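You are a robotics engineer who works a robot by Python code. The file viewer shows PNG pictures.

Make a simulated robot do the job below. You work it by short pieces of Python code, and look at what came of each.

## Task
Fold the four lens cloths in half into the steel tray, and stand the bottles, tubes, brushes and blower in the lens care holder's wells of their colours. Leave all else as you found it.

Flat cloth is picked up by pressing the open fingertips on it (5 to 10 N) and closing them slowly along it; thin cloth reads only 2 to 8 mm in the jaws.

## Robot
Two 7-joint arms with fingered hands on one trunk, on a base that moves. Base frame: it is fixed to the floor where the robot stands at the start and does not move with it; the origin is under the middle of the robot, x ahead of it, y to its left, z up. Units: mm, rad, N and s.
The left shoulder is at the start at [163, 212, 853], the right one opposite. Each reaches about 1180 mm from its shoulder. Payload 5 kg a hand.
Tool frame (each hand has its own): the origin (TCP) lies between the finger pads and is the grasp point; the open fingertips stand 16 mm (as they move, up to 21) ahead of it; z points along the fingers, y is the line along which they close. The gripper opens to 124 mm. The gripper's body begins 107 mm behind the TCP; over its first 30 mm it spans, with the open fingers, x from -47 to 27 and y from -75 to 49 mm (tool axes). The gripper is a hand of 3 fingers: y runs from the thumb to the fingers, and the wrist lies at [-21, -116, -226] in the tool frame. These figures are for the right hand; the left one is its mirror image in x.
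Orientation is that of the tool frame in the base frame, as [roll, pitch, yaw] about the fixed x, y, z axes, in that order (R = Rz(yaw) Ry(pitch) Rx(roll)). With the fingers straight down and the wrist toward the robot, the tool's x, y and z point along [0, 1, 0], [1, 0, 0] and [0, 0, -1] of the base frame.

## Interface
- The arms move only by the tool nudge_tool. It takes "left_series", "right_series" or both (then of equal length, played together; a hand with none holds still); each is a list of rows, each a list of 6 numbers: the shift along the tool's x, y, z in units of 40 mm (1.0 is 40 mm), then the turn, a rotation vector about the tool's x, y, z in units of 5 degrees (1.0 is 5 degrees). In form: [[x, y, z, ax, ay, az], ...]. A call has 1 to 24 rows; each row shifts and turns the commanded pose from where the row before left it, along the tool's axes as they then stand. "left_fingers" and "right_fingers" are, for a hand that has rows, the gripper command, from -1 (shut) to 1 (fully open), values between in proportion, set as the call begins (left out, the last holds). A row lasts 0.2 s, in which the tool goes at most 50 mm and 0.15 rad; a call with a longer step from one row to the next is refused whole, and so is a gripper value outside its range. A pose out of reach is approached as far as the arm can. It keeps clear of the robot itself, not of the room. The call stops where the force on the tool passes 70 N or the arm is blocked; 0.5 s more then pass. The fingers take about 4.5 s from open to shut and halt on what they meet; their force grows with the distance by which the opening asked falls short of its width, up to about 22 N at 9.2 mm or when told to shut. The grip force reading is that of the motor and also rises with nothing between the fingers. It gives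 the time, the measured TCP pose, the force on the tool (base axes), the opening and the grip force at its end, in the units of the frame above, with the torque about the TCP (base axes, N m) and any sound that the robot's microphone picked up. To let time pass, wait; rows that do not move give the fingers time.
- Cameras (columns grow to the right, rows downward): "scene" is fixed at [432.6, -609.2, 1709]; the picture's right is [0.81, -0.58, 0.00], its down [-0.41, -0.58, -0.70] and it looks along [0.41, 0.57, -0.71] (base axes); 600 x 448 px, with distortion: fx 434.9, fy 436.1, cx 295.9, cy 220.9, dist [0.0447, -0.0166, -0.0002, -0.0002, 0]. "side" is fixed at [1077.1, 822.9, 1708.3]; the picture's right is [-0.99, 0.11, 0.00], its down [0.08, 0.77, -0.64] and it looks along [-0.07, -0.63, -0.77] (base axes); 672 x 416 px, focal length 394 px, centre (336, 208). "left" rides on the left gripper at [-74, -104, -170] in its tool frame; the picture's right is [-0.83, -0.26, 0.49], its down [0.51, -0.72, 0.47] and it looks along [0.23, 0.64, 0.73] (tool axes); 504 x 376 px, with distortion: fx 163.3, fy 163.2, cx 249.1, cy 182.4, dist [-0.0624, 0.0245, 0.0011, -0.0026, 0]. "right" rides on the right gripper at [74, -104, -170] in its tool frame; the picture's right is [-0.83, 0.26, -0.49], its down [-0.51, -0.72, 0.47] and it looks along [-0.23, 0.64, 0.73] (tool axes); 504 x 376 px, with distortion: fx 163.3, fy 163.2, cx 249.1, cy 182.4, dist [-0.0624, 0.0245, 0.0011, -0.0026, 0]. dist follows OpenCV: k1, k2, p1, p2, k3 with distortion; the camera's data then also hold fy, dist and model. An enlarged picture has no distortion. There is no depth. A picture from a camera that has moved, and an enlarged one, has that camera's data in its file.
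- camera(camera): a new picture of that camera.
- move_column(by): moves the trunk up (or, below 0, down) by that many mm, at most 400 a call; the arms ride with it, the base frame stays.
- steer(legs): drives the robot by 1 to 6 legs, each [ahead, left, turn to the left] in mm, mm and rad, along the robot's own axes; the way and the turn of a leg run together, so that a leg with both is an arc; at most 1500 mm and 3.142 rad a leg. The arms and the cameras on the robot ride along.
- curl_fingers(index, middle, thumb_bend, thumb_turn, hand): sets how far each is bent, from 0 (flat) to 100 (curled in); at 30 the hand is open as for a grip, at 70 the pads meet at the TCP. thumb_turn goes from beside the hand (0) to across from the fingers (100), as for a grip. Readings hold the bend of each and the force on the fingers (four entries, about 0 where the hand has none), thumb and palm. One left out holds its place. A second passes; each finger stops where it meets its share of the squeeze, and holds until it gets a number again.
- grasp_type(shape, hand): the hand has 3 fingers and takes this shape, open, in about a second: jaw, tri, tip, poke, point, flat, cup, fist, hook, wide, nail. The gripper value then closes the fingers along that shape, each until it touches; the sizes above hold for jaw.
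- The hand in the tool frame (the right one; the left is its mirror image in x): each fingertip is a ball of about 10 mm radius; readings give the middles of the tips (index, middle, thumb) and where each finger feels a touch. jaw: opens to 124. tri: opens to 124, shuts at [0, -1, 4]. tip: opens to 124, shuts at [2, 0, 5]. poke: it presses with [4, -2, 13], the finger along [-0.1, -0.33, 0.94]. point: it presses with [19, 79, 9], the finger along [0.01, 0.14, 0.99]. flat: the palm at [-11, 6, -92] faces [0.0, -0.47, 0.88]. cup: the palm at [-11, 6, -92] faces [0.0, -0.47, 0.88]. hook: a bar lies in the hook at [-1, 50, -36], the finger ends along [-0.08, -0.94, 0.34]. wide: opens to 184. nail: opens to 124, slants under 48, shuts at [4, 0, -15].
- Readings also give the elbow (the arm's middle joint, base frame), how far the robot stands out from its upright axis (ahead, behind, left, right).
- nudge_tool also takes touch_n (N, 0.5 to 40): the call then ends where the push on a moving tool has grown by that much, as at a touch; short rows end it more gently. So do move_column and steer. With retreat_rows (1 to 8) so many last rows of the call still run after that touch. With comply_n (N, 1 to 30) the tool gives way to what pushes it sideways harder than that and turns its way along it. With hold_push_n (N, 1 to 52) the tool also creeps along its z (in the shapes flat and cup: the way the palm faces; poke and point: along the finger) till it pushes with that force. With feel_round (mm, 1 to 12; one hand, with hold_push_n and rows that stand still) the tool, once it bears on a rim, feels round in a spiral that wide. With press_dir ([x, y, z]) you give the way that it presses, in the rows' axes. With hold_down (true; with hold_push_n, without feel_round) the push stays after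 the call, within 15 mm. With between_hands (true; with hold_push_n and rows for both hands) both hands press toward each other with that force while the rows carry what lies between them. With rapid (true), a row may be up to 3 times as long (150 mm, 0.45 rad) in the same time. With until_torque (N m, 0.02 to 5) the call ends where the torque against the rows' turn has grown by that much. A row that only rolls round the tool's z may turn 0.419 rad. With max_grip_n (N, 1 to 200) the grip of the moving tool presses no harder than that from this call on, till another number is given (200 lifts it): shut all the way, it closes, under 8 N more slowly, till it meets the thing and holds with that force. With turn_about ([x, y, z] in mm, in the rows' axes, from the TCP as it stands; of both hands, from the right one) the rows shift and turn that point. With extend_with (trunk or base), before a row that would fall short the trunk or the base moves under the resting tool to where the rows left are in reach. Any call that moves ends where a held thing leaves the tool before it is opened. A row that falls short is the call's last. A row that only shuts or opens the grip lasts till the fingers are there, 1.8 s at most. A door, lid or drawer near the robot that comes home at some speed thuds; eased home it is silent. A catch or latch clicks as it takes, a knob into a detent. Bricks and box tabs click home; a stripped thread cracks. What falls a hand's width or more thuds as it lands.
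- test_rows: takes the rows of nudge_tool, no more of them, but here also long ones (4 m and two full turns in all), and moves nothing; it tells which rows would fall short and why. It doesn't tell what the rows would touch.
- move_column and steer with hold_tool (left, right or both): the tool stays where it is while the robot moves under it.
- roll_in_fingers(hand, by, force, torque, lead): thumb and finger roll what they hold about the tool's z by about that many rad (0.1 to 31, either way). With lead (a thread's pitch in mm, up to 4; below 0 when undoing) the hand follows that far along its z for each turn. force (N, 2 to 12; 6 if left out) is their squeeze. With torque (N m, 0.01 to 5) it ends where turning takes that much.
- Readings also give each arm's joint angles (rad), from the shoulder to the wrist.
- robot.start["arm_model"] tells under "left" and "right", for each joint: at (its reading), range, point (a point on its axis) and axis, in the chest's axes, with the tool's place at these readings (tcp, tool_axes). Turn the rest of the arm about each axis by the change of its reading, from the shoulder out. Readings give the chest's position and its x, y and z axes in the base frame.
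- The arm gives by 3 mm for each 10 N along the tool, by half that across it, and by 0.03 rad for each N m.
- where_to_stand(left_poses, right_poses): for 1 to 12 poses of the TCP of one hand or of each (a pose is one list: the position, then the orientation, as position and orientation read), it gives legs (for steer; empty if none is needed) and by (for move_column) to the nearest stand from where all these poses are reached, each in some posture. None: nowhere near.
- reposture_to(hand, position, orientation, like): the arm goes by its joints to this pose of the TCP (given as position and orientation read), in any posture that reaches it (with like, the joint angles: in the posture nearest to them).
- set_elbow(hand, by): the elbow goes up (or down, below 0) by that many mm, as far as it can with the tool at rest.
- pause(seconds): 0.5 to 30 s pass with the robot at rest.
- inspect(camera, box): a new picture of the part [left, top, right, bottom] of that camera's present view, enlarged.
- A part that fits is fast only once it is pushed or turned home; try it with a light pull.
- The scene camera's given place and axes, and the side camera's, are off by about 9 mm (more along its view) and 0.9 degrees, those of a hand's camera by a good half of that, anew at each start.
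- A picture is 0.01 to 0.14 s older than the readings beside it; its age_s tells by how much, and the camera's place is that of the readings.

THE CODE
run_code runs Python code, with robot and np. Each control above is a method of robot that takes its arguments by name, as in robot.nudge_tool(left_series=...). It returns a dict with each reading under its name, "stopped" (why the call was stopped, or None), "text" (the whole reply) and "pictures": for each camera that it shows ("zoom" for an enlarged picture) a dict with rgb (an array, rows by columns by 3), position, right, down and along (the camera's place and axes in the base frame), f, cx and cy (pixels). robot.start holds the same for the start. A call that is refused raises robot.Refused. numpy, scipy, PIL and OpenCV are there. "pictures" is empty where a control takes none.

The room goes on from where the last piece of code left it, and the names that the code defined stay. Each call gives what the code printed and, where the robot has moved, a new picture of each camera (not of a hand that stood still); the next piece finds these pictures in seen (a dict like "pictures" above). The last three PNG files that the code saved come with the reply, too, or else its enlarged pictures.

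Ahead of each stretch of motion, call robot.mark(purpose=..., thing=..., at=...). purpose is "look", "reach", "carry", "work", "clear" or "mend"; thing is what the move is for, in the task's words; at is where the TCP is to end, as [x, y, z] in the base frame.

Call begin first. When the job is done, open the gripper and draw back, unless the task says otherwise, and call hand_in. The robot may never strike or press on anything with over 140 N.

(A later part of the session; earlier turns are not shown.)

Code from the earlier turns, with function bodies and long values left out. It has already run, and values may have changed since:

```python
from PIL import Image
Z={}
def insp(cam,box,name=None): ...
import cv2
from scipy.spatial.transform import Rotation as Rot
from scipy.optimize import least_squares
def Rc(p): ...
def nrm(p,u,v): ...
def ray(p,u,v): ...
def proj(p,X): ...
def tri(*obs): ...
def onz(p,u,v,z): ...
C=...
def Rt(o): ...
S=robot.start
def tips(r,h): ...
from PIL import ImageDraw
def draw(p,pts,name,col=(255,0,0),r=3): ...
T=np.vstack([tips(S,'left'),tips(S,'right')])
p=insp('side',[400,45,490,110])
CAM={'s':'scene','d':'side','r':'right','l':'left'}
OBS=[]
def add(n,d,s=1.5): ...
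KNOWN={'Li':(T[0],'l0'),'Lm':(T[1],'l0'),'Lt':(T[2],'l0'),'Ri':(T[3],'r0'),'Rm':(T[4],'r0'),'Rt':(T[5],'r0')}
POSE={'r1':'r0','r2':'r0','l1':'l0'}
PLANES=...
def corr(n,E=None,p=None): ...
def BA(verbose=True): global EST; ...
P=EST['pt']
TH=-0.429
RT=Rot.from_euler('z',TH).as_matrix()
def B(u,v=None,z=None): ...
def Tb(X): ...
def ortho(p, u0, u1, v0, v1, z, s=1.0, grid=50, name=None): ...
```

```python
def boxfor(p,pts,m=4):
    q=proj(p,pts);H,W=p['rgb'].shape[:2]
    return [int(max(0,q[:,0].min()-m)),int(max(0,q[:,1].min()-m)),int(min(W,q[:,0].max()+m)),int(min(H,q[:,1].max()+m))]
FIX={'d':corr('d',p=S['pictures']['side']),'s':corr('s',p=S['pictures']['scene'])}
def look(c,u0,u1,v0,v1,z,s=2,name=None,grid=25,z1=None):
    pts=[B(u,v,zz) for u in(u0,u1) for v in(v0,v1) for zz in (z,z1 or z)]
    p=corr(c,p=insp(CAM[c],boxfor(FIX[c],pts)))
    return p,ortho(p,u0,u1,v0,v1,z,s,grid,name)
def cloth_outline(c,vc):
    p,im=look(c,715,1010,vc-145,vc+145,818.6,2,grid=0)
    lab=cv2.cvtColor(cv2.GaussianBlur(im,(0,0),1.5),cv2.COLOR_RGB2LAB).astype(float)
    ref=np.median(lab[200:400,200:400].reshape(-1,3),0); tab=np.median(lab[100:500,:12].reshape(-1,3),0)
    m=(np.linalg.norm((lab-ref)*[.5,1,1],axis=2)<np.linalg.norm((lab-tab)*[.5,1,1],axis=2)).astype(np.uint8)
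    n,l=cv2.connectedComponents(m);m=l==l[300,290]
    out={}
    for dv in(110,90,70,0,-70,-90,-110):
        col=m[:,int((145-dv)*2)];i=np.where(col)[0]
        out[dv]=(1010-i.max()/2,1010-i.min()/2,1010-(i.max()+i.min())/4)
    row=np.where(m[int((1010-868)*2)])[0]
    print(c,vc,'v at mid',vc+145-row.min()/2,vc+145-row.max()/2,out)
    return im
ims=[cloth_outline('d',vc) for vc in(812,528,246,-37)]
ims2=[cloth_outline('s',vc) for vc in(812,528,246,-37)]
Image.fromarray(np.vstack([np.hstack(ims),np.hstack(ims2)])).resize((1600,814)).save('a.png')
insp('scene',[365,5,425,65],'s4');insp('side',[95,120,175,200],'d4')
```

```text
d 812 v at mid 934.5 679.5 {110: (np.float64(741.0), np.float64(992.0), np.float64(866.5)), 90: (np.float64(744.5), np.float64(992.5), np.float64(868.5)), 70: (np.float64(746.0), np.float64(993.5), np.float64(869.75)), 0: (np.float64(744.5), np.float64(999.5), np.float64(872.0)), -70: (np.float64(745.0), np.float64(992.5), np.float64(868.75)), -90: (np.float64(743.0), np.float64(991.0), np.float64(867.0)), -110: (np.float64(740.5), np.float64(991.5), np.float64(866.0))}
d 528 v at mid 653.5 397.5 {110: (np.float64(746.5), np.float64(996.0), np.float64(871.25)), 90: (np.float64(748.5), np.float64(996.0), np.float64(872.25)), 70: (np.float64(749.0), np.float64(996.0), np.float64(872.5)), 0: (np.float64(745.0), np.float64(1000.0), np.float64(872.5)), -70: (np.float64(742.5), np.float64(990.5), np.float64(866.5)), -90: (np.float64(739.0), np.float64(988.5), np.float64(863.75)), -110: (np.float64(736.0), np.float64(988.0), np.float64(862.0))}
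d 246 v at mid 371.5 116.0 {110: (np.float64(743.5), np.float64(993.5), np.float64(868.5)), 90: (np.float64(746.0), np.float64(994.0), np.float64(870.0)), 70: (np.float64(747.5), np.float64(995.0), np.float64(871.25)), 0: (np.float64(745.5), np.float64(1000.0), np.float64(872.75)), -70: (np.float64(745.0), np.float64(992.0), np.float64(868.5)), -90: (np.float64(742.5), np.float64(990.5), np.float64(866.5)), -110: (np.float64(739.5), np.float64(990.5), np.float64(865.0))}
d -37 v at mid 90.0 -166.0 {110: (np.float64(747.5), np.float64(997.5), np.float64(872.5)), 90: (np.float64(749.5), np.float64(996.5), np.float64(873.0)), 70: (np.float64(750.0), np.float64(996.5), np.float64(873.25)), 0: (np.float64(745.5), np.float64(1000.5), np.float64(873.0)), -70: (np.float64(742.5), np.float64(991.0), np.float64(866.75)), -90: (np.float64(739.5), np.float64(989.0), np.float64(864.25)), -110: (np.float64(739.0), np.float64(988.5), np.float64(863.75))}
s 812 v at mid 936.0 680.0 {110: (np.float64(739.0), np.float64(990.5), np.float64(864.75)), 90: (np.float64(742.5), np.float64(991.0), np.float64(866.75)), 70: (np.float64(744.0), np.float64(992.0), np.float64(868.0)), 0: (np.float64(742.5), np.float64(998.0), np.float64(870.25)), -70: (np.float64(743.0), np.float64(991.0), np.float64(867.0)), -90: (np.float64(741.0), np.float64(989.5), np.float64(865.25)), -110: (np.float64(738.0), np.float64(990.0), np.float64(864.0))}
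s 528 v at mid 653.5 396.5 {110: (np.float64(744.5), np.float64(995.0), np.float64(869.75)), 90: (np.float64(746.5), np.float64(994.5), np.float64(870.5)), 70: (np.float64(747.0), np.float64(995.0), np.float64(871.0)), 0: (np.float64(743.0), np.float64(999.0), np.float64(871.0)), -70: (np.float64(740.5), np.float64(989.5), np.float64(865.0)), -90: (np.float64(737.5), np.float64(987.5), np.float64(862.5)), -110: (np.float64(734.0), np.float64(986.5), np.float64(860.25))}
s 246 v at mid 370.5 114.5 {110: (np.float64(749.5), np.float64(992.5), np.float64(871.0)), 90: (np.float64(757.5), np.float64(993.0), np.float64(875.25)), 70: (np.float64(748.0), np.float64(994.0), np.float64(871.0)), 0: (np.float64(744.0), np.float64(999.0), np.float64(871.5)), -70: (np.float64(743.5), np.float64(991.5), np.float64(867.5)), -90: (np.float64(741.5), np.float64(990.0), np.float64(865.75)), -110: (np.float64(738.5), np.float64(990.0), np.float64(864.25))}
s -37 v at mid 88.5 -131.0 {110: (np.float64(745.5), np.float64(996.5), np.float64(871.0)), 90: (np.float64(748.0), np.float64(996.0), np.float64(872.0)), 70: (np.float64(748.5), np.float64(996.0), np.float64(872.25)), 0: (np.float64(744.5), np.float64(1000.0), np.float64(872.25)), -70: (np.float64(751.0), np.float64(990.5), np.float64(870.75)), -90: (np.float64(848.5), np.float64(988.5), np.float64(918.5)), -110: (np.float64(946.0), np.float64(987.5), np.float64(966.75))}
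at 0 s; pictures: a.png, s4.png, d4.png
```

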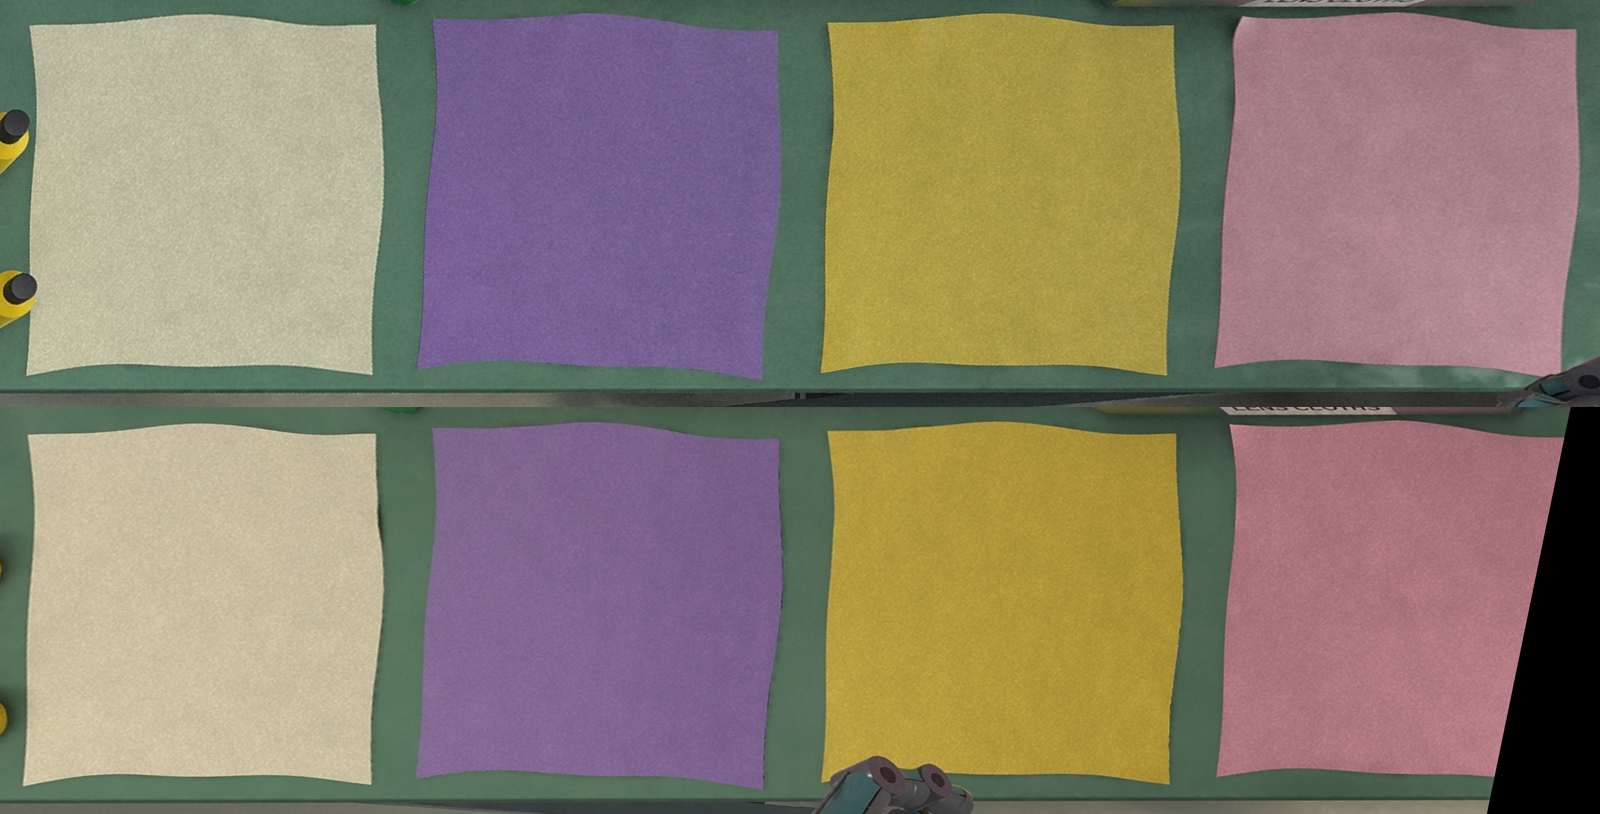

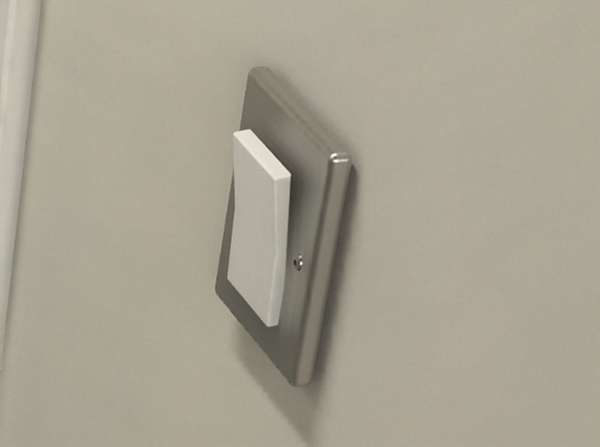

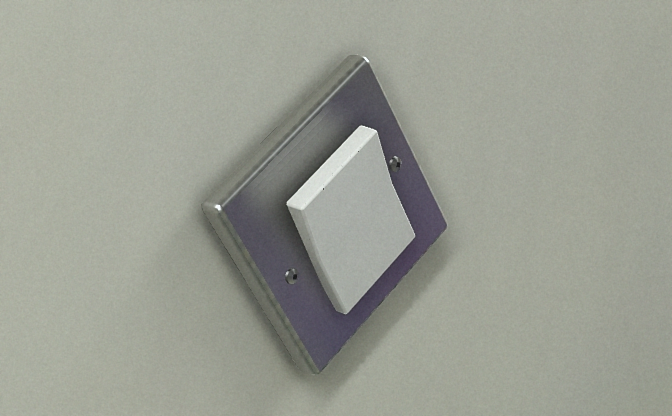

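```python
def T3(*o):
    X,e=tri(*[(corr(n),u,v) for n,u,v in o]);return Tb(X),e
print('screw',T3(('s4',298,262),('d4',395,163)))
print('rocker',T3(('s4',275,180),('d4',377,131)),T3(('s4',233,134),('d4',302,209)))
AM=S['arm_model']
def fk(h,q,chest,full=False):
    m=AM[h];R=np.eye(3);t=np.zeros(3);pts=[]
    for i in range(7):
        a=np.array(m['axis'][i]);a=a/np.linalg.norm(a);p=np.array(m['point'][i]);pts.append(R@p+t)
        Ri=Rot.from_rotvec(a*(q[i]-m['at'][i])).as_matrix()
        t=R@(p-Ri@p)+t;R=R@Ri
    cp,cR=chest
    X=cp+cR@(R@np.array(m['tcp'])+t);Ro=cR@R@np.array(m['tool_axes']).T
    return (X,Ro,np.array(pts)@cR.T+cp) if full else (X,Ro)
def chest(r): return np.array(r['chest position']),np.array(r['chest axes']).T
print(fk('right',S['right_joint angles'],chest(S),True))
def ik(h,X,R,ch,q0,w=3):
    rg=np.array(AM[h]['range']);q0=np.clip(q0,rg[:,0]+1e-3,rg[:,1]-1e-3)
    def f(q):
        x,r=fk(h,q,ch);return np.r_[x-X,300*Rot.from_matrix(r@R.T).as_rotvec(),w*(q-q0),w*3*((q-rg.mean(1))/(rg[:,1]-rg[:,0])*2)**7]
    s=least_squares(f,q0,bounds=(rg[:,0],rg[:,1]));return s.x,np.linalg.norm(f(s.x)[:6])
R0=np.array([[0,1,0],[1,0,0],[0,0,-1]],float)
def ori(yaw=0,pitch=0,lean=0):
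    # table frame; pitch>0: fingers point to wall; lean>0: fingers point left(+v); then yaw about z
    return RT@Rot.from_euler('z',yaw,degrees=True).as_matrix()@Rot.from_euler('y',-pitch,degrees=True).as_matrix()@Rot.from_euler('x',lean,degrees=True).as_matrix()@R0
def pose(u,v,z,R): return list(B(u,v,z))+list(Rot.from_matrix(R).as_euler('xyz'))
for vc in(-37,246):
    r=robot.where_to_stand(left_poses=[pose(868,vc+90,832,ori()),pose(1135,114,980,ori(0,25)),pose(1050,114,850,ori())],right_poses=[pose(868,vc-90,832,ori()),pose(1135,-66,980,ori(0,25)),pose(1050,-66,850,ori())])
    print(r['text'])
np.set_printoptions(precision=2)
for ub in(150,250,320):
  for dz,bow in((0,47),(150,47),(250,30)):
    ch=(B(ub+149,100,867+dz),RT@Rot.from_euler('y',bow,degrees=True).as_matrix())
    print(ub,dz)
    for h,u,v,z,p in(('right',868,-127,832,0),('left',868,53,832,0),('right',1135,-66,980,25),('left',1135,114,980,25),('left',1050,114,850,0)):
        q,e=ik(h,B(u,v,z),ori(0,p),ch,S[h+'_joint angles']);print('  ',h,u,q,round(e,1),Tb(fk(h,q,ch,True)[2][3]).round())
```

```text
screw (array([1167.2,  759.3, 1192.9]), [0.7, 0.7])
rocker (array([1157. ,  768.8, 1219.5]), [0.9, 0.9]) (array([1156.9,  812.3, 1219.6]), [0.7, 0.7])
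(array([ 629.1, -150.5, 1020.1]), array([[ 0.,  1.,  0.],
       [ 1., -0.,  0.],
       [ 0.,  0., -1.]]), array([[ 162.4, -128. ,  852.8],
       [ 162.4, -211.7,  852.8],
       [ 249.1, -318.6,  893.6],
       [ 465.5, -546.8, 1014.2],
       [ 498.3, -435.7, 1102.6],
       [ 513. , -171.9, 1245.5],
       [ 546.1, -172. , 1201.6]]))
legs: [[150.0, -150.0, 0.0]]
by: 100.0
legs: [[150.0, -150.0, 0.0]]
by: 0.0
150 0
   right 868 [ 2.51  1.08 -1.2   2.19 -1.82  1.63 -2.08] 0.1 [ 566. -517.  897.]
   left 868 [ 2.66  0.5  -1.38  2.05  1.27 -1.72  1.5 ] 0.2 [733. 509. 973.]
   right 1135 [ 2.55  0.7  -1.18  1.63 -2.26  1.36 -2.28] 0.1 [ 693. -395.  927.]
   left 1135 [ 2.53  0.43 -1.15  1.56  0.74 -1.49  0.97] 0.1 [754. 483. 929.]
   left 1050 [ 2.55  0.49 -1.32  1.63  1.15 -1.6   1.07] 0.1 [743. 508. 932.]
150 150
   right 868 [ 2.33  1.15 -1.36  2.29 -2.07  1.43 -1.99] 0.1 [ 542. -533.  997.]
   left 868 [ 2.49  0.52 -1.55  2.15  1.04 -1.62  1.61] 0.1 [ 744.  517. 1047.]
   right 1135 [ 2.47  0.8  -1.39  1.78 -2.39  1.2  -2.07] 0.1 [ 671. -429. 1036.]
   left 1135 [ 2.4   0.52 -1.3   1.7   0.63 -1.38  1.15] 0.0 [ 746.  518. 1016.]
   left 1050 [ 2.39  0.54 -1.41  1.74  1.   -1.47  1.18] 0.0 [ 741.  528. 1007.]
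150 250
   right 868 [ 2.04  1.16 -1.64  2.31 -2.28  1.26 -1.87] 0.2 [ 540. -536. 1093.]
   left 868 [ 2.11  0.51 -1.7   2.16  0.87 -1.53  1.7 ] 0.1 [ 751.  515. 1108.]
   right 1135 [ 2.23  0.82 -1.69  1.83 -2.51  1.05 -1.83] 0.3 [ 665. -438. 1151.]
   left 1135 [ 2.08  0.55 -1.5   1.76  0.54 -1.28  1.33] 0.1 [ 742.  533. 1105.]
   left 1050 [ 2.03  0.56 -1.55  1.76  0.9  -1.35  1.27] 0.0 [ 741.  534. 1080.]
250 0
   right 868 [ 2.55  1.18 -1.14  2.41 -1.71  1.69 -1.96] 0.5 [ 621. -541.  900.]
   left 868 [ 2.73  0.5  -1.37  2.25  1.39 -1.78  1.71] 0.3 [ 823.  509. 1003.]
   right 1135 [ 2.54  0.8  -1.12  1.9  -2.23  1.5  -2.17] 0.1 [ 761. -434.  921.]
   left 1135 [ 2.58  0.53 -1.18  1.83  0.82 -1.62  1.12] 0.1 [833. 523. 946.]
   left 1050 [ 2.6   0.58 -1.34  1.9   1.23 -1.67  1.26] 0.1 [821. 545. 949.]
250 150
   right 868 [ 2.35  1.26 -1.34  2.51 -2.03  1.49 -1.89] 6.5 [ 594. -556. 1002.]
   left 868 [ 2.58  0.49 -1.59  2.36  1.11 -1.68  1.84] 0.3 [ 843.  507. 1083.]
   right 1135 [ 2.44  0.91 -1.33  2.05 -2.39  1.34 -1.98] 0.1 [ 734. -467. 1028.]
   left 1135 [ 2.44  0.6  -1.33  1.98  0.66 -1.53  1.29] 0.1 [ 827.  552. 1030.]
   left 1050 [ 2.43  0.62 -1.46  2.01  1.03 -1.55  1.36] 0.1 [ 822.  561. 1023.]
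250 250
   right 868 [ 2.03  1.27 -1.65  2.51 -2.3   1.33 -1.79] 10.5 [ 594. -557. 1093.]
   left 868 [ 2.21  0.46 -1.81  2.37  0.9  -1.6   1.95] 0.3 [ 858.  495. 1149.]
   right 1135 [ 2.23  0.94 -1.66  2.1  -2.55  1.19 -1.75] 0.3 [ 725. -477. 1145.]
   left 1135 [ 2.12  0.63 -1.54  2.03  0.54 -1.44  1.46] 0.1 [ 824.  564. 1118.]
   left 1050 [ 2.06  0.63 -1.6   2.03  0.88 -1.44  1.45] 0.1 [ 824.  564. 1091.]
320 0
   right 868 [ 2.58  1.23 -1.07  2.51 -1.58  1.73 -1.89] 10.4 [ 666. -552.  905.]
   left 868 [ 2.78  0.46 -1.33  2.37  1.49 -1.82  1.87] 0.5 [ 890.  495. 1027.]
   right 1135 [ 2.56  0.87 -1.09  2.07 -2.18  1.59 -2.09] 0.1 [ 809. -456.  924.]
   left 1135 [ 2.64  0.57 -1.2   1.99  0.89 -1.7   1.24] 0.2 [887. 543. 967.]
   left 1050 [ 2.65  0.62 -1.34  2.07  1.29 -1.72  1.39] 0.2 [877. 561. 964.]
320 150
   right 868 [ 2.38  1.28 -1.32  2.51 -1.86  1.52 -1.93] 59.0 [ 651. -561. 1010.]
   left 868 [ 2.64  0.44 -1.61  2.49  1.19 -1.73  2.03] 1.1 [ 918.  482. 1111.]
   right 1135 [ 2.44  0.97 -1.29  2.23 -2.38  1.43 -1.91] 0.2 [ 780. -488. 1026.]
   left 1135 [ 2.5   0.64 -1.37  2.15  0.7  -1.62  1.4 ] 0.1 [ 885.  568. 1052.]
   left 1050 [ 2.48  0.65 -1.49  2.18  1.06 -1.6   1.5 ] 0.1 [ 883.  574. 1040.]
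320 250
   right 868 [ 2.05  1.3  -1.66  2.51 -2.17  1.31 -1.86] 65.8 [ 647. -564. 1097.]
   left 868 [ 2.29  0.38 -1.88  2.5   0.95 -1.64  2.16] 1.2 [ 937.  456. 1185.]
   right 1135 [ 2.23  1.01 -1.65  2.28 -2.56  1.29 -1.7 ] 0.4 [ 769. -498. 1142.]
   left 1135 [ 2.18  0.66 -1.6   2.2   0.56 -1.53  1.57] 0.1 [ 885.  576. 1142.]
   left 1050 [ 2.1   0.66 -1.65  2.2   0.88 -1.5   1.59] 0.1 [ 887.  575. 1105.]
at 0 s; pictures: scene, side
```

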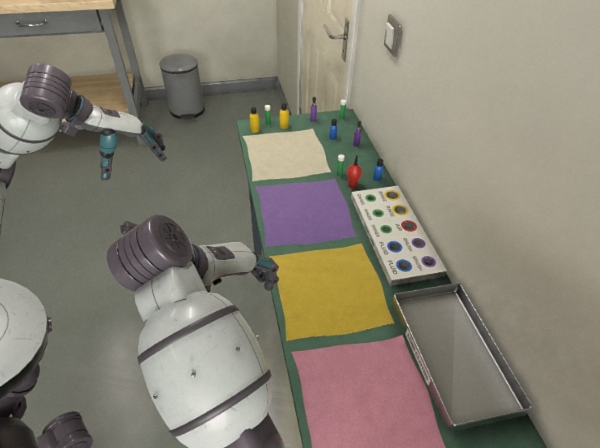

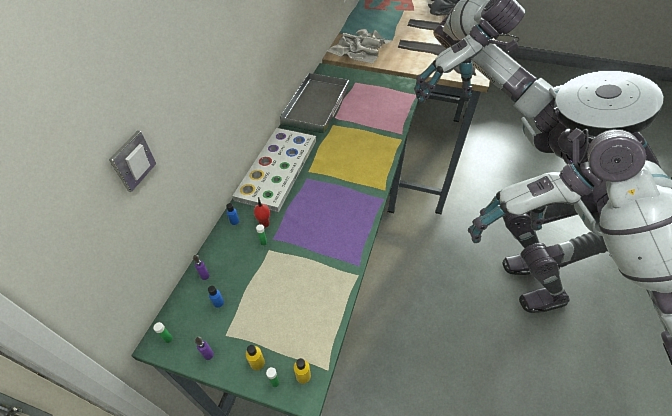

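```python
insp('side',[320,0,520,125],'d5');insp('right',[300,240,504,376],'r5')
```

```text
at 0 s; pictures: d5.png, r5.png
```

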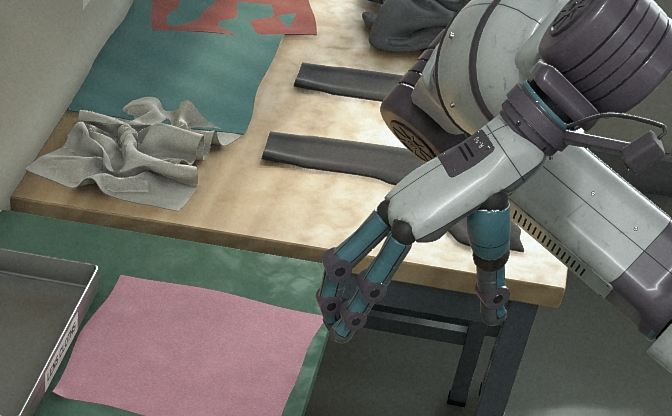

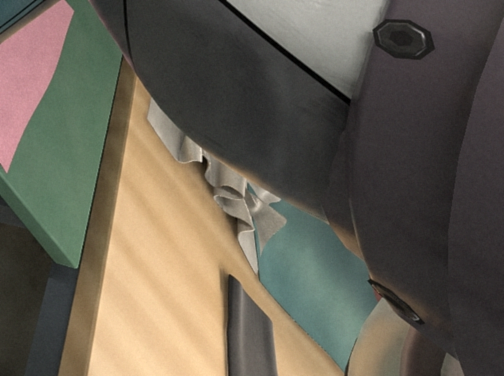

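```python
np.set_printoptions(precision=1)
print('bench',T3(('r5',230,273),('d5',270,133)))
LAST=dict(S)
def upd(r,show=True):
    for k,v in r.items():
        if k not in('pictures','text'): LAST[k]=v
    if show: st(r)
    return r
def st(r=None):
    r0=r or {};r=LAST
    if r0.get('stopped'): print('STOPPED:',r0['stopped'])
    extra=[l for l in r0.get('text','').split('\n') if not l.startswith(('left_','right_','t:','trunk tr','robot x','stands out','chest '))]
    if extra: print(extra)
    for h in('left','right'):
        R=RT.T@Rt(r[h+'_orientation'])@R0.T
        print(h[0],Tb(r[h+'_position']),'rot',np.degrees(Rot.from_matrix(R).as_euler('xyz')),'w',r[h+'_width'],'g',r[h+'_grasp_force'],'F',Tb(r[h+'_wrist_force']),'ff',r[h+'_finger forces'],'elb',Tb(r[h+'_elbow']).round(),'q',np.round(r[h+'_joint angles'],2).tolist())
    x=r['robot x, y, heading'];print('t',r['t'],'base',Tb([x[0],x[1],0])[:2],x[2],'chest',Tb(r['chest position']))
robot.mark(purpose='reach',thing='pink lens cloth',at=B(868,-37,832).tolist())
r=upd(robot.move_column(by=200,hold_tool='both'))
r=upd(robot.steer(legs=[[124,55,TH]]))
print(r['text'])
```

```text
bench (array([ 872.8, -477.2,  841.9]), [17.4, 17.4])
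l [ 432.9  583.  1005.2] rot [-0.1  0.4 24.9] w 123.9 g 0.1 F [-0.1 -0.3  0. ] ff [0.0, 0.0, 0.0, 0.0, 0.0, 0.0] elb [ -73.  708. 1095.] q [2.4, 1.37, -1.35, 2.21, 1.36, -1.44, 0.85]
r [ 635.   125.3 1018.4] rot [ 0.1 -0.  24.1] w 123.7 g 0.0 F [0.2 0.2 0.3] ff [0.1, 0.0, 0.0, 0.0, 0.0, 0.1] elb [ 606. -365. 1131.] q [2.41, 0.96, -1.32, 2.28, -1.85, 1.65, -1.85]
t 3.5 base [-0.9  0.5] -0.0 chest [  80.1   36.7 1076.7]
l [ 746.4  425.4 1005.4] rot [-0.1  0.4 -0.1] w 123.9 g 0.0 F [ 0.  -0.3 -0.1] ff [0.1, 0.0, 0.0, 0.0, 0.1, 0.0] elb [ 340.  753. 1095.] q [2.4, 1.37, -1.35, 2.21, 1.36, -1.44, 0.85]
r [ 736.6  -74.7 1018.6] rot [ 0.1 -0.  -0.8] w 123.7 g 0.1 F [ 0.2 -0.1  0.1] ff [0.0, 0.0, 0.0, 0.1, 0.0, 0.0] elb [ 503. -507. 1131.] q [2.41, 0.96, -1.32, 2.28, -1.85, 1.65, -1.85]
t 5.6 base [108.8  79.7] -0.434 chest [ 196.1   78.6 1077.1]
t: 5.6
left_position: [855.7, 76.4, 1005.4]
left_orientation: [-3.135, 0.002, 1.14]
left_wrist_force: [-0.1, -0.3, -0.1]
left_torque: [0.05, -0.01, 0.02]
left_width: 123.9
left_grasp_force: 0.0
left_shape: jaw
left_bend: [30.0, 30.0, 30.0, 97.0]
left_finger forces: [0.1, 0.0, 0.0, 0.0, 0.1, 0.0]
left_fingertips: [[-9.2, 70.8, 4.7], [16.4, 72.4, 5.4], [0.1, -72.3, 1.5]]
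left_joint angles: [2.4, 1.374, -1.349, 2.213, 1.36, -1.44, 0.848]
left_elbow: [622.0, 543.2, 1094.9]
right_position: [638.8, -374.3, 1018.6]
right_orientation: [-3.142, -0.001, 1.127]
right_wrist_force: [0.1, -0.2, 0.1]
right_torque: [0.03, 0.04, 0.0]
right_width: 123.7
right_grasp_force: 0.1
right_shape: jaw
right_bend: [30.0, 30.0, 30.0, 97.0]
right_finger forces: [0.0, 0.0, 0.0, 0.1, 0.0, 0.0]
right_fingertips: [[9.0, 71.2, 3.8], [-16.1, 72.4, 5.0], [0.5, -72.2, 2.4]]
right_joint angles: [2.412, 0.96, -1.318, 2.285, -1.847, 1.646, -1.854]
right_elbow: [247.0, -670.0, 1131.3]
trunk travel left (down, up): [-253.0, 310.0]
robot x, y, heading: [132.1, 27.2, -0.434]
stands out: [740.0, 300.0, 760.0, 670.0]
chest position: [211.0, -10.1, 1077.1]
chest axes: [[0.7218, -0.3354, -0.6055], [0.4216, 0.9068, 0.0002], [0.5489, -0.2554, 0.7959]]
at 6 s; pictures: scene, right, left, side
```

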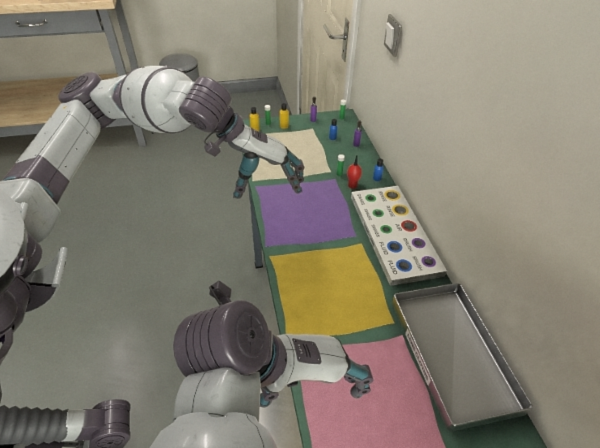

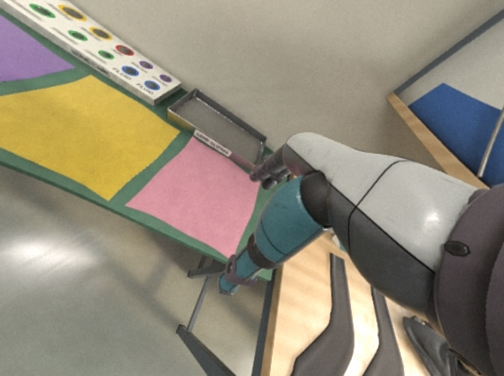

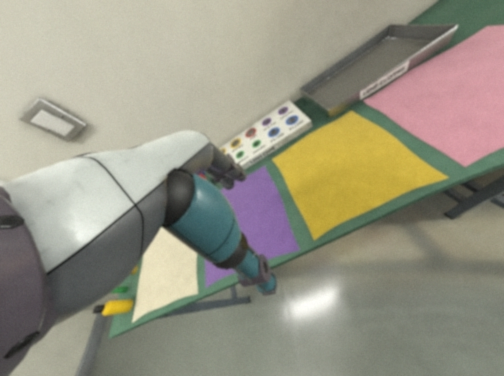

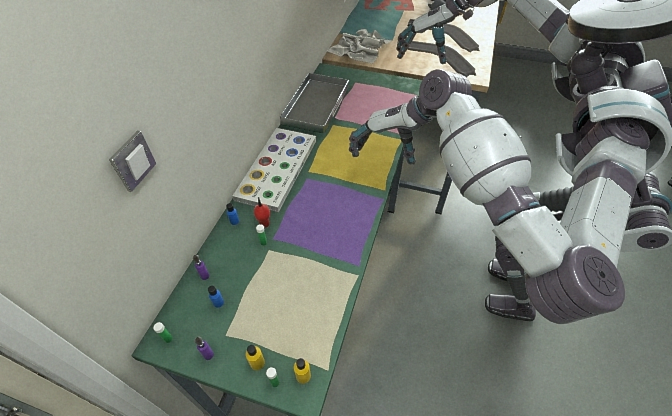

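```python
from scipy.interpolate import PchipInterpolator, CubicSpline
def cur(h): return Tb(LAST[h+'_position']),Rt(LAST[h+'_orientation'])
def curve(start,wps,spline='pchip'):
    X=[np.array(start[0],float)];Rs=[start[1]]
    for w in wps:
        X.append(np.array(w[0],float));Rs.append(Rs[-1] if len(w)<2 or w[1] is None else w[1])
    rv=np.array([Rot.from_matrix(R@Rs[0].T).as_rotvec() for R in Rs]);X=np.array(X)
    return X,rv,Rs[0]
def plan(paths,n=None,step=42,rstep=0.13,ease=True,starts=None):
    cs={h:curve((starts or {}).get(h) or cur(h),w) for h,w in paths.items()}
    seg=np.max([np.maximum(np.linalg.norm(np.diff(X,axis=0),axis=1)/step,np.linalg.norm(np.diff(rv,axis=0),axis=1)/rstep) for X,rv,_ in cs.values()],axis=0)+1e-3
    s=np.r_[0,np.cumsum(seg)]
    fs={h:PchipInterpolator(s,np.c_[X,rv]) for h,(X,rv,_) in cs.items()}
    ss=np.linspace(0,s[-1],400)
    d=np.max([np.maximum(np.linalg.norm(np.diff(f(ss)[:,:3],axis=0),axis=1)/step,np.linalg.norm(np.diff(f(ss)[:,3:],axis=0),axis=1)/rstep) for f in fs.values()],axis=0)+1e-6
    L=np.r_[0,np.cumsum(d)]
    N=max(n or 0,int(np.ceil(L[-1]+(1.4 if ease and L[-1]>1 else 0))),1)
    w=np.ones(N)
    if ease and N>=3: w[0]=.55;w[-1]=.35
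    if ease and N>=6: w[1]=.9;w[-2]=.75
    t=np.interp(np.r_[0,np.cumsum(w)]/w.sum()*L[-1],L,ss)
    out={};PO={}
    for h,f in fs.items():
        Y=f(t);R=[Rot.from_rotvec(y[3:]).as_matrix()@cs[h][2] for y in Y];rows=[]
        for i in range(N):
            rows.append(np.r_[R[i].T@B(Y[i+1,:3]-Y[i,:3])/40,Rot.from_matrix(R[i].T@R[i+1]).as_rotvec()/np.radians(5)].tolist())
        out[h+'_series']=rows;PO[h]=[(y[:3],r) for y,r in zip(Y,R)]
    plan.poses=PO
    return out
def test(paths,**k):
    rows=plan(paths,**k);n=len(list(rows.values())[0])
    print(n,'rows:',robot.test_rows(**rows)['text'])
def move(paths,n=None,step=42,rstep=0.13,ease=True,tail=0,show=True,**kw):
    rows=plan(paths,n,step,rstep,ease)
    for k in rows: rows[k]+= [[0]*6]*tail
    N=len(list(rows.values())[0])
    for i in range(0,N,24):
        r=upd(robot.nudge_tool(**{k:v[i:i+24] for k,v in rows.items()},**kw),show and i+24>=N)
        if r.get('stopped'):
            if i+24<N or not show: st(r)
            break
    return r
def grip(w,mx=124): return float(np.clip(2*w/mx-1,-1,1))
def mark(p,t,X): robot.mark(purpose=p,thing=t,at=B(X).tolist())
for yaw,lean in((0,0),(5,4),(8,5)):
    test({'left':[((860,85,900),ori(-yaw,0,-lean)),((871,61,836),)],'right':[((860,-136,900),ori(yaw,0,lean)),((865,-136,836),)]})
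```

```text
13 rows: every row is in reach
left fingertips at the last pose, as now bent (base frame): [[878.0, -344.0, 833.0], [889.0, -322.0, 832.0], [751.0, -277.0, 834.0]]
right fingertips at the last pose, as now bent (base frame): [[798.0, -504.0, 832.0], [789.0, -527.0, 831.0], [664.0, -453.0, 834.0]]
13 rows: every row is in reach
left fingertips at the last pose, as now bent (base frame): [[874.0, -349.0, 833.0], [887.0, -328.0, 830.0], [754.0, -271.0, 834.0]]
right fingertips at the last pose, as now bent (base frame): [[800.0, -498.0, 833.0], [792.0, -522.0, 830.0], [662.0, -459.0, 835.0]]
13 rows: every row is in reach
left fingertips at the last pose, as now bent (base frame): [[872.0, -352.0, 833.0], [886.0, -332.0, 830.0], [756.0, -268.0, 834.0]]
right fingertips at the last pose, as now bent (base frame): [[800.0, -494.0, 833.0], [794.0, -518.0, 830.0], [661.0, -462.0, 835.0]]
at 6 s; pictures: scene, side
```

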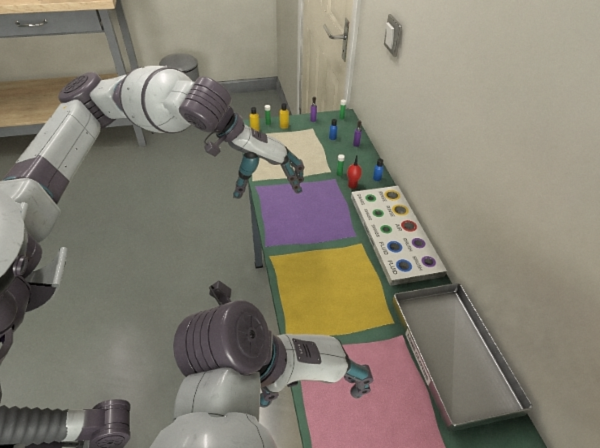

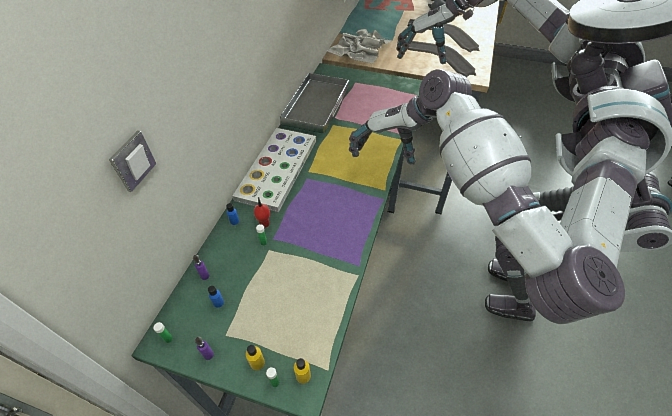

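```python
mark('reach','pink lens cloth',(868,-37,838))
r=move({'left':[((858,95,905),ori(-6,0,-2)),((871,61,856),)],'right':[((855,-133,905),ori(4,0,2)),((865,-136,856),)]},n=14,left_fingers=grip(46),right_fingers=grip(46))
for h in('left','right'): print(r[h+'_fingertips'],Tb(tips(r,h)))
```

```text
["left joints allow a turn about the tool's z of: [3.84, -1.92]", "right joints allow a turn about the tool's z of: [5.585, -0.524]"]
l [870.5  60.7 856.5] rot [-2.1 -0.2 -6.1] w 47.9 g 0.0 F [ 0.1 -0.2  0.1] ff [0.1, 0.0, 0.0, 0.0, 0.1, 0.0] elb [ 630.  527. 1061.] q [2.21, 0.6, -1.52, 1.95, 0.96, -1.39, 1.31]
r [ 864.7 -136.1  856.7] rot [2.  0.  4.2] w 47.3 g 0.0 F [0.  0.  0.4] ff [0.1, 0.1, 0.0, 0.1, 0.1, 0.0] elb [ 485. -526. 1047.] q [2.14, 1.03, -1.44, 2.04, -2.09, 1.25, -2.13]
t 8.9 base [109.   79.9] -0.434 chest [ 195.4   79.1 1076.8]
[[-8.6, 33.2, 5.1], [14.9, 33.7, 3.3], [-0.3, -33.1, 3.3]] [[902.6  48.4 851.8]
 [905.6  71.8 852.8]
 [837.6  63.8 853.1]]
[[8.5, 33.2, 5.7], [-15.7, 31.9, 5.2], [0.3, -33.8, 2.9]] [[ 897.1 -125.   851.3]
 [ 897.6 -149.2  850.9]
 [ 830.9 -138.1  853.8]]
at 9 s; pictures: scene, right, left, side
```

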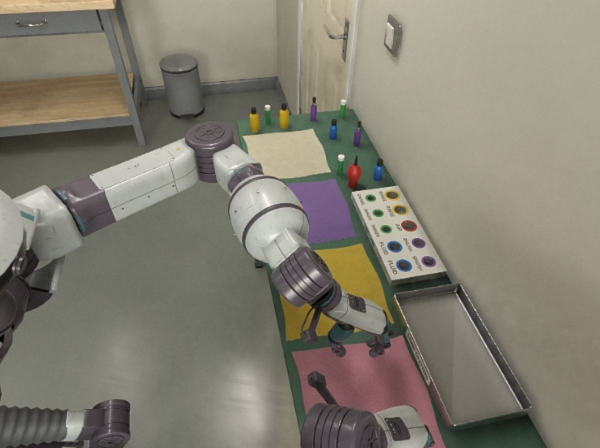

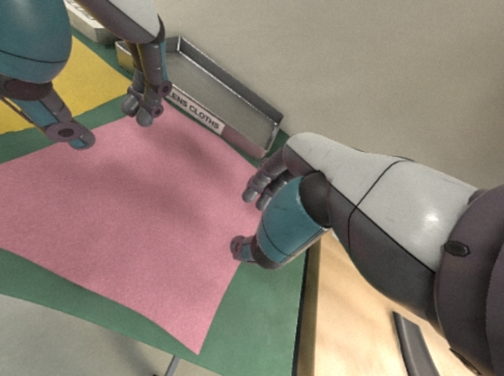

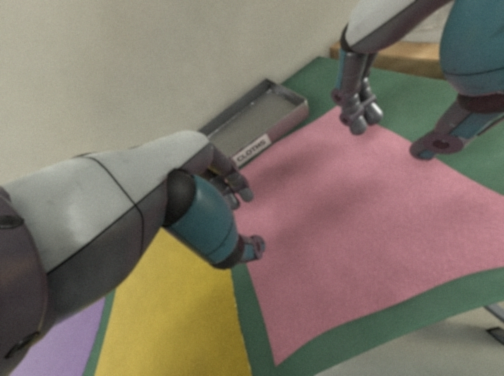

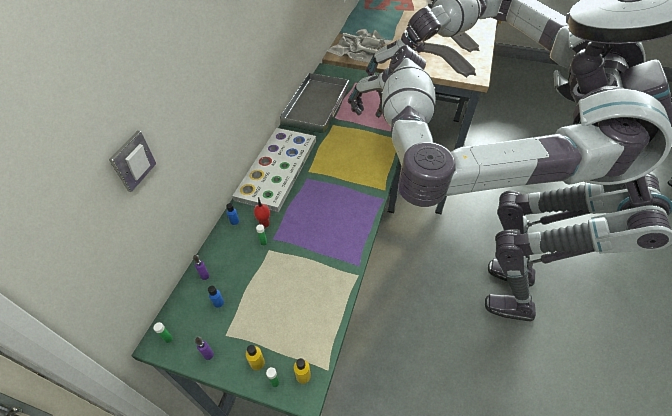

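```python
pl=corr('l',p=seen['left']);pr=corr('r',p=seen['right'])
a=ortho(pl,700,1200,-200,200,818.6,1.5);b=ortho(pr,700,1200,-200,200,818.6,1.5)
Image.fromarray(np.hstack([a,b])).save('a.png')
TT=np.vstack([tips(LAST,'left'),tips(LAST,'right')])
p=insp('left',[200,60,460,280]);Z['l2']=p;draw(corr('l2'),TT,'b')
p=insp('right',[50,60,310,280]);Z['r3']=p;draw(corr('r3'),TT,'c')
```

```text
at 9 s; pictures: a.png, b.png, c.png
```

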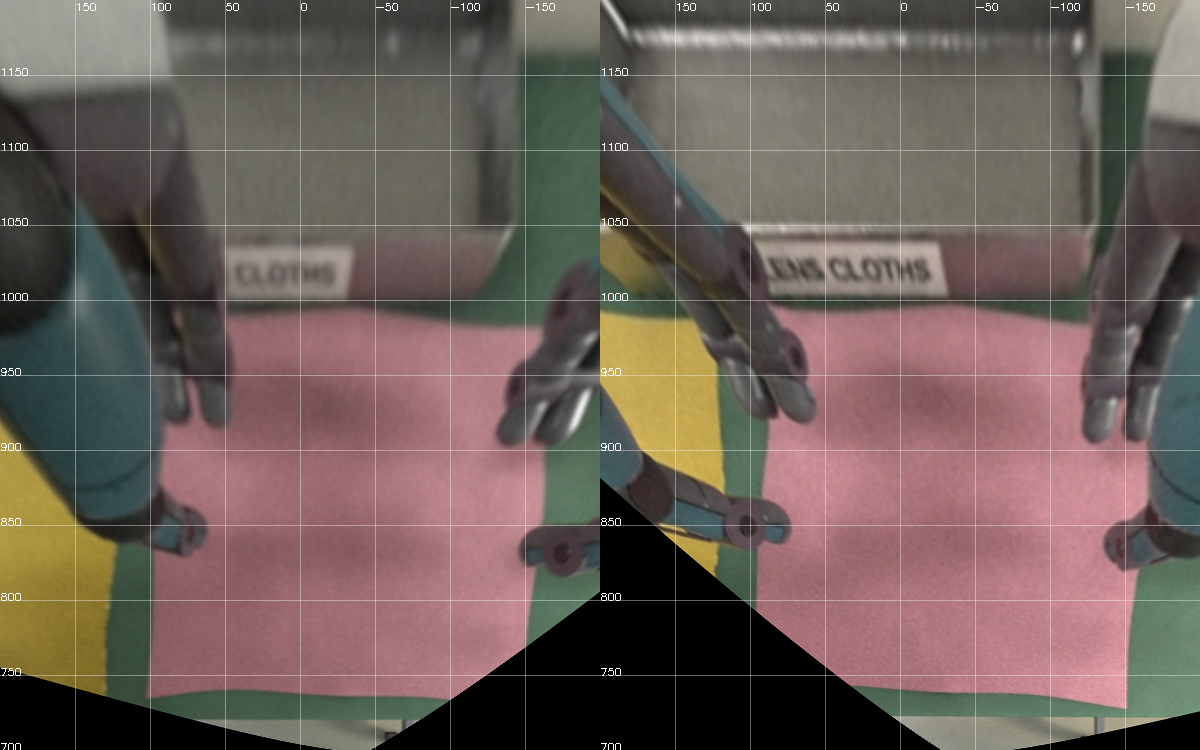

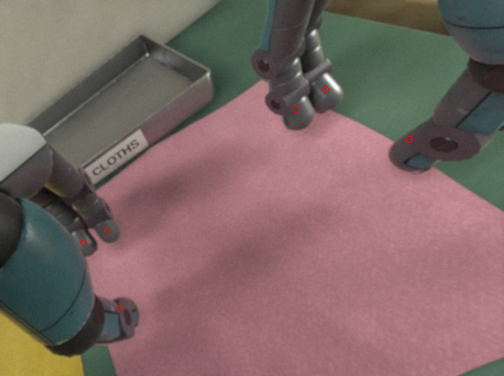

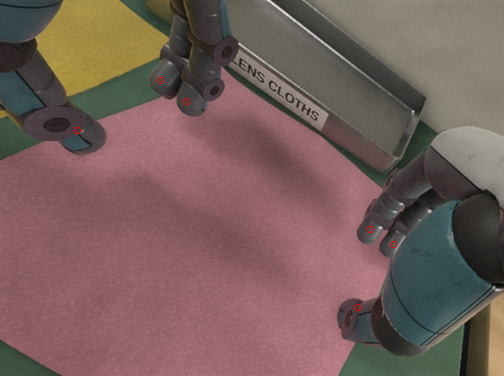

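```python
r=move({'left':[((867,65,837),ori(-6,1,-2))],'right':[((860.5,-132,837),ori(4,1,2))]},n=3)
mark('work','pink lens cloth',(864,-33,833))
Z6=[[0]*6]
r=upd(robot.nudge_tool(left_series=Z6*5,right_series=Z6*5,hold_push_n=6))
for h in('left','right'): print(r[h+'_fingertips'],Tb(tips(r,h)))
```

```text
["left joints allow a turn about the tool's z of: [4.014, -1.92]", "right joints allow a turn about the tool's z of: [5.411, -0.524]"]
l [866.4  65.3 836.5] rot [-2.2 -0.7 -6.1] w 47.9 g 0.1 F [ 0.2 -0.1  0.2] ff [0.1, 0.0, 0.0, 0.1, 0.0, 0.0] elb [ 628.  532. 1053.] q [2.19, 0.61, -1.55, 1.97, 0.93, -1.37, 1.34]
r [ 860.4 -132.1  837.2] rot [ 2.2 -0.9  3.7] w 47.3 g 0.0 F [ 0.  -0.1  0.3] ff [0.0, 0.1, 0.1, 0.0, 0.0, 0.0] elb [ 482. -527. 1037.] q [2.11, 1.03, -1.44, 2.06, -2.15, 1.23, -2.09]
t 10.0 base [109.   79.9] -0.434 chest [ 195.8   79.2 1076.2]
["left joints allow a turn about the tool's z of: [4.014, -1.92]", "right joints allow a turn about the tool's z of: [5.411, -0.524]"]
l [866.5  65.  833.6] rot [-2.2 -0.5 -6.2] w 46.5 g 0.2 F [0.6 0.2 7.5] ff [0.0, 0.0, 0.0, 0.0, 0.0, 0.1] elb [ 628.  532. 1051.] q [2.19, 0.61, -1.55, 1.96, 0.93, -1.36, 1.33]
r [ 859.7 -131.   835.8] rot [ 2.3 -0.7  3.8] w 45.4 g 0.1 F [-0.8 -0.6  8.3] ff [0.0, 0.1, 0.0, 0.0, 7.2, 0.0] elb [ 484. -526. 1036.] q [2.1, 1.03, -1.44, 2.06, -2.14, 1.23, -2.09]
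t 11.4 base [109.   79.9] -0.434 chest [ 194.6   79.4 1076.4]
[[-8.6, 33.2, 5.1], [14.9, 33.7, 3.3], [0.5, -32.9, 3.8]] [[898.6  52.7 829.1]
 [901.6  76.1 830. ]
 [833.8  68.9 829.5]]
[[8.5, 33.2, 5.7], [-15.0, 32.9, 4.6], [-0.1, -33.8, 3.9]] [[ 892.3 -120.1  830.9]
 [ 893.5 -143.6  831. ]
 [ 826.  -133.1  831.5]]
at 11 s; pictures: scene, right, left, side
```

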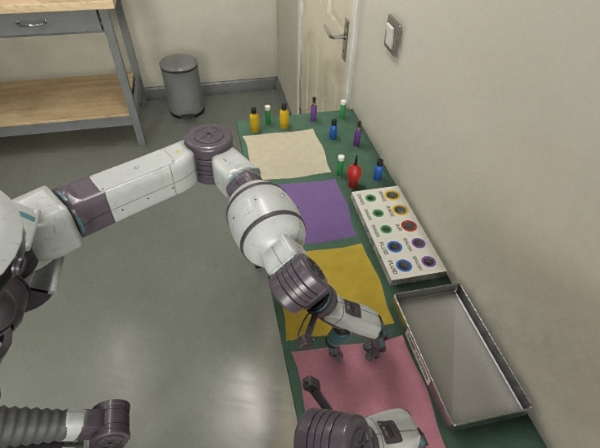

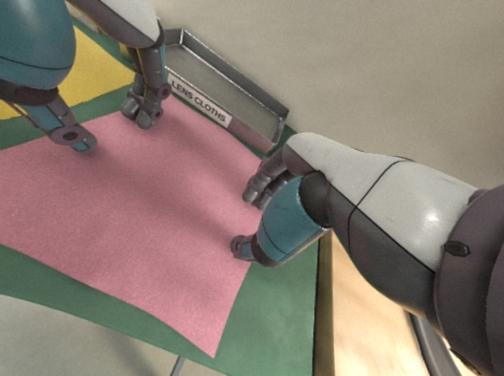

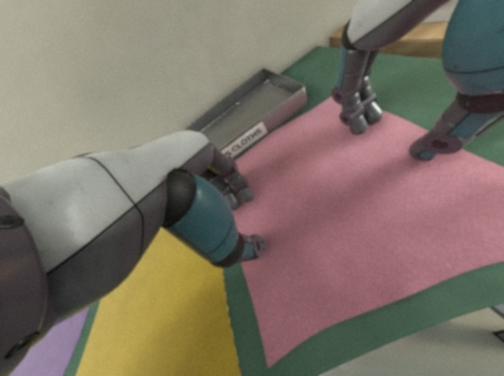

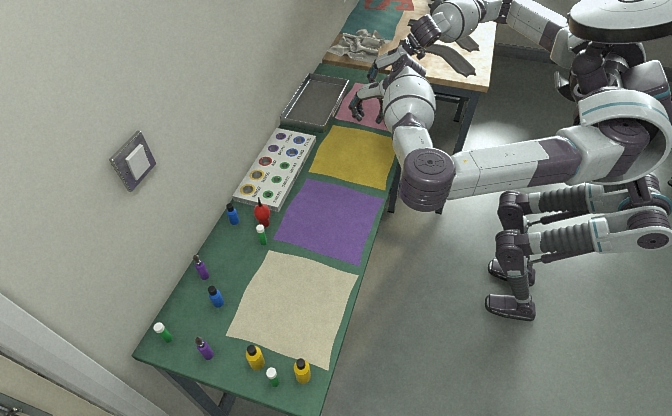

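```python
print(r['text'])
for h in('left','right'): print(Tb(r[h+'_torque']).round(3).tolist())
p=insp('left',[330,80,470,185],'a');p=insp('right',[50,80,190,185],'b')
```

```text
t: 11.4
left_position: [815.0, -301.3, 833.6]
left_orientation: [3.133, 0.039, 1.034]
left_wrist_force: [0.6, -0.1, 7.5]
left_mean force: [0.17, -0.02, 4.13]
left_torque: [0.14, 0.23, -0.01]
left_width: 46.5
left_grasp_force: 0.2
left_shape: jaw
left_bend: [55.0, 55.0, 55.0, 100.0]
left_finger forces: [0.0, 0.0, 0.0, 0.0, 0.0, 0.1]
left_fingertips: [[-8.6, 33.2, 5.1], [14.9, 33.7, 3.3], [0.5, -32.9, 3.8]]
left_joint angles: [2.187, 0.607, -1.548, 1.965, 0.927, -1.363, 1.332]
left_elbow: [792.1, 222.9, 1051.1]
right_position: [727.3, -476.7, 835.8]
right_orientation: [3.129, -0.04, 1.208]
right_wrist_force: [-1.0, -0.2, 8.3]
right_mean force: [-0.26, -0.15, 4.53]
right_torque: [0.1, 0.3, 0.0]
right_width: 45.4
right_grasp_force: 0.1
right_shape: jaw
right_bend: [55.0, 55.0, 56.0, 100.0]
right_finger forces: [0.0, 0.1, 0.0, 0.0, 7.2, 0.0]
right_fingertips: [[8.5, 33.2, 5.7], [-15.0, 32.9, 4.6], [-0.1, -33.8, 3.9]]
right_touch: [-, -, [5.3, -39.0, 16.5]]
right_joint angles: [2.105, 1.03, -1.443, 2.061, -2.145, 1.227, -2.093]
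right_elbow: [221.1, -679.9, 1036.0]
left joints allow a turn about the tool's z of: [4.014, -1.92]
right joints allow a turn about the tool's z of: [5.411, -0.524]
trunk travel left (down, up): [-253.0, 310.0]
robot x, y, heading: [132.3, 27.3, -0.434]
stands out: [840.0, 300.0, 530.0, 680.0]
chest position: [210.0, -8.7, 1076.4]
chest axes: [[0.7224, -0.336, -0.6044], [0.4217, 0.9067, -0.0001], [0.548, -0.2548, 0.7967]]
[0.032, 0.267, -0.01]
[-0.034, 0.314, 0.0]
at 11 s; pictures: a.png, b.png
```

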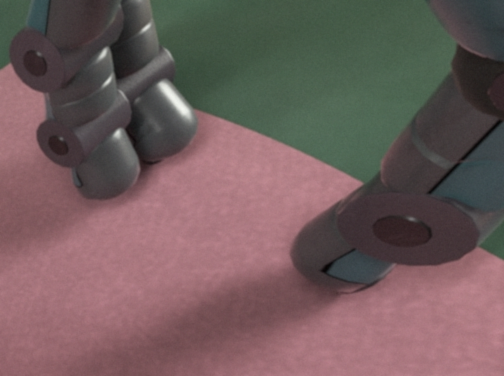

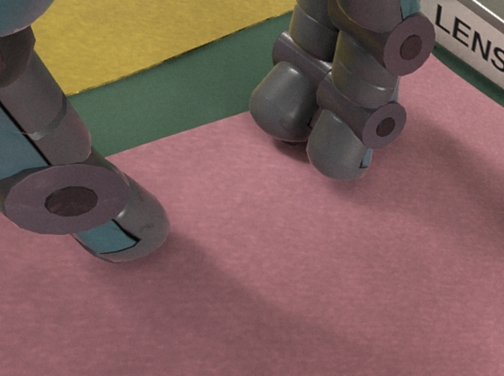

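```python
def cop(r):
    for h in('left','right'):
        F=Tb(r[h+'_wrist_force']);M=Tb(r[h+'_torque'])*1000
        print(h,'F',F,'cop u,v',(-(M[1]+15*F[0])/F[2]).round(1),((M[0]-15*F[1])/F[2]).round(1),r.get(h+'_touch'),r[h+'_fingertips'])
rows=[[0,0,-0.02,0.25,0,0]]*2+Z6*2
r=upd(robot.nudge_tool(left_series=rows,right_series=rows,hold_push_n=7));cop(r)
```

```text
["left joints allow a turn about the tool's z of: [3.84, -1.92]", "right joints allow a turn about the tool's z of: [5.585, -0.524]"]
l [867.   64.4 833.9] rot [-1.7  0.9 -6.2] w 45.6 g 0.1 F [ 1.4 -1.4  6.6] ff [0.0, 0.0, 0.0, 0.0, 0.1, 0.0] elb [ 630.  528. 1052.] q [2.19, 0.6, -1.54, 1.95, 0.96, -1.38, 1.31]
r [ 861.1 -131.1  835.5] rot [2.2 0.9 4. ] w 47.3 g 0.1 F [0.5 1.2 6.6] ff [0.0, 3.7, 0.0, 0.0, 0.1, 0.1] elb [ 488. -523. 1037.] q [2.11, 1.02, -1.44, 2.04, -2.11, 1.24, -2.12]
t 12.7 base [109.   79.9] -0.434 chest [ 194.9   79.3 1076.3]
left F [ 1.4 -1.4  6.6] cop u,v 29.0 13.0 None [[-8.6, 33.2, 5.1], [16.5, 31.9, 5.9], [-0.5, -34.3, 3.8]]
right F [0.5 1.2 6.6] cop u,v 37.7 -15.0 [None, [-21.8, 29.5, 15.3], None] [[7.4, 32.4, 4.7], [-15.3, 32.1, 4.1], [0.1, -34.5, 3.1]]
at 13 s; pictures: scene, side
```

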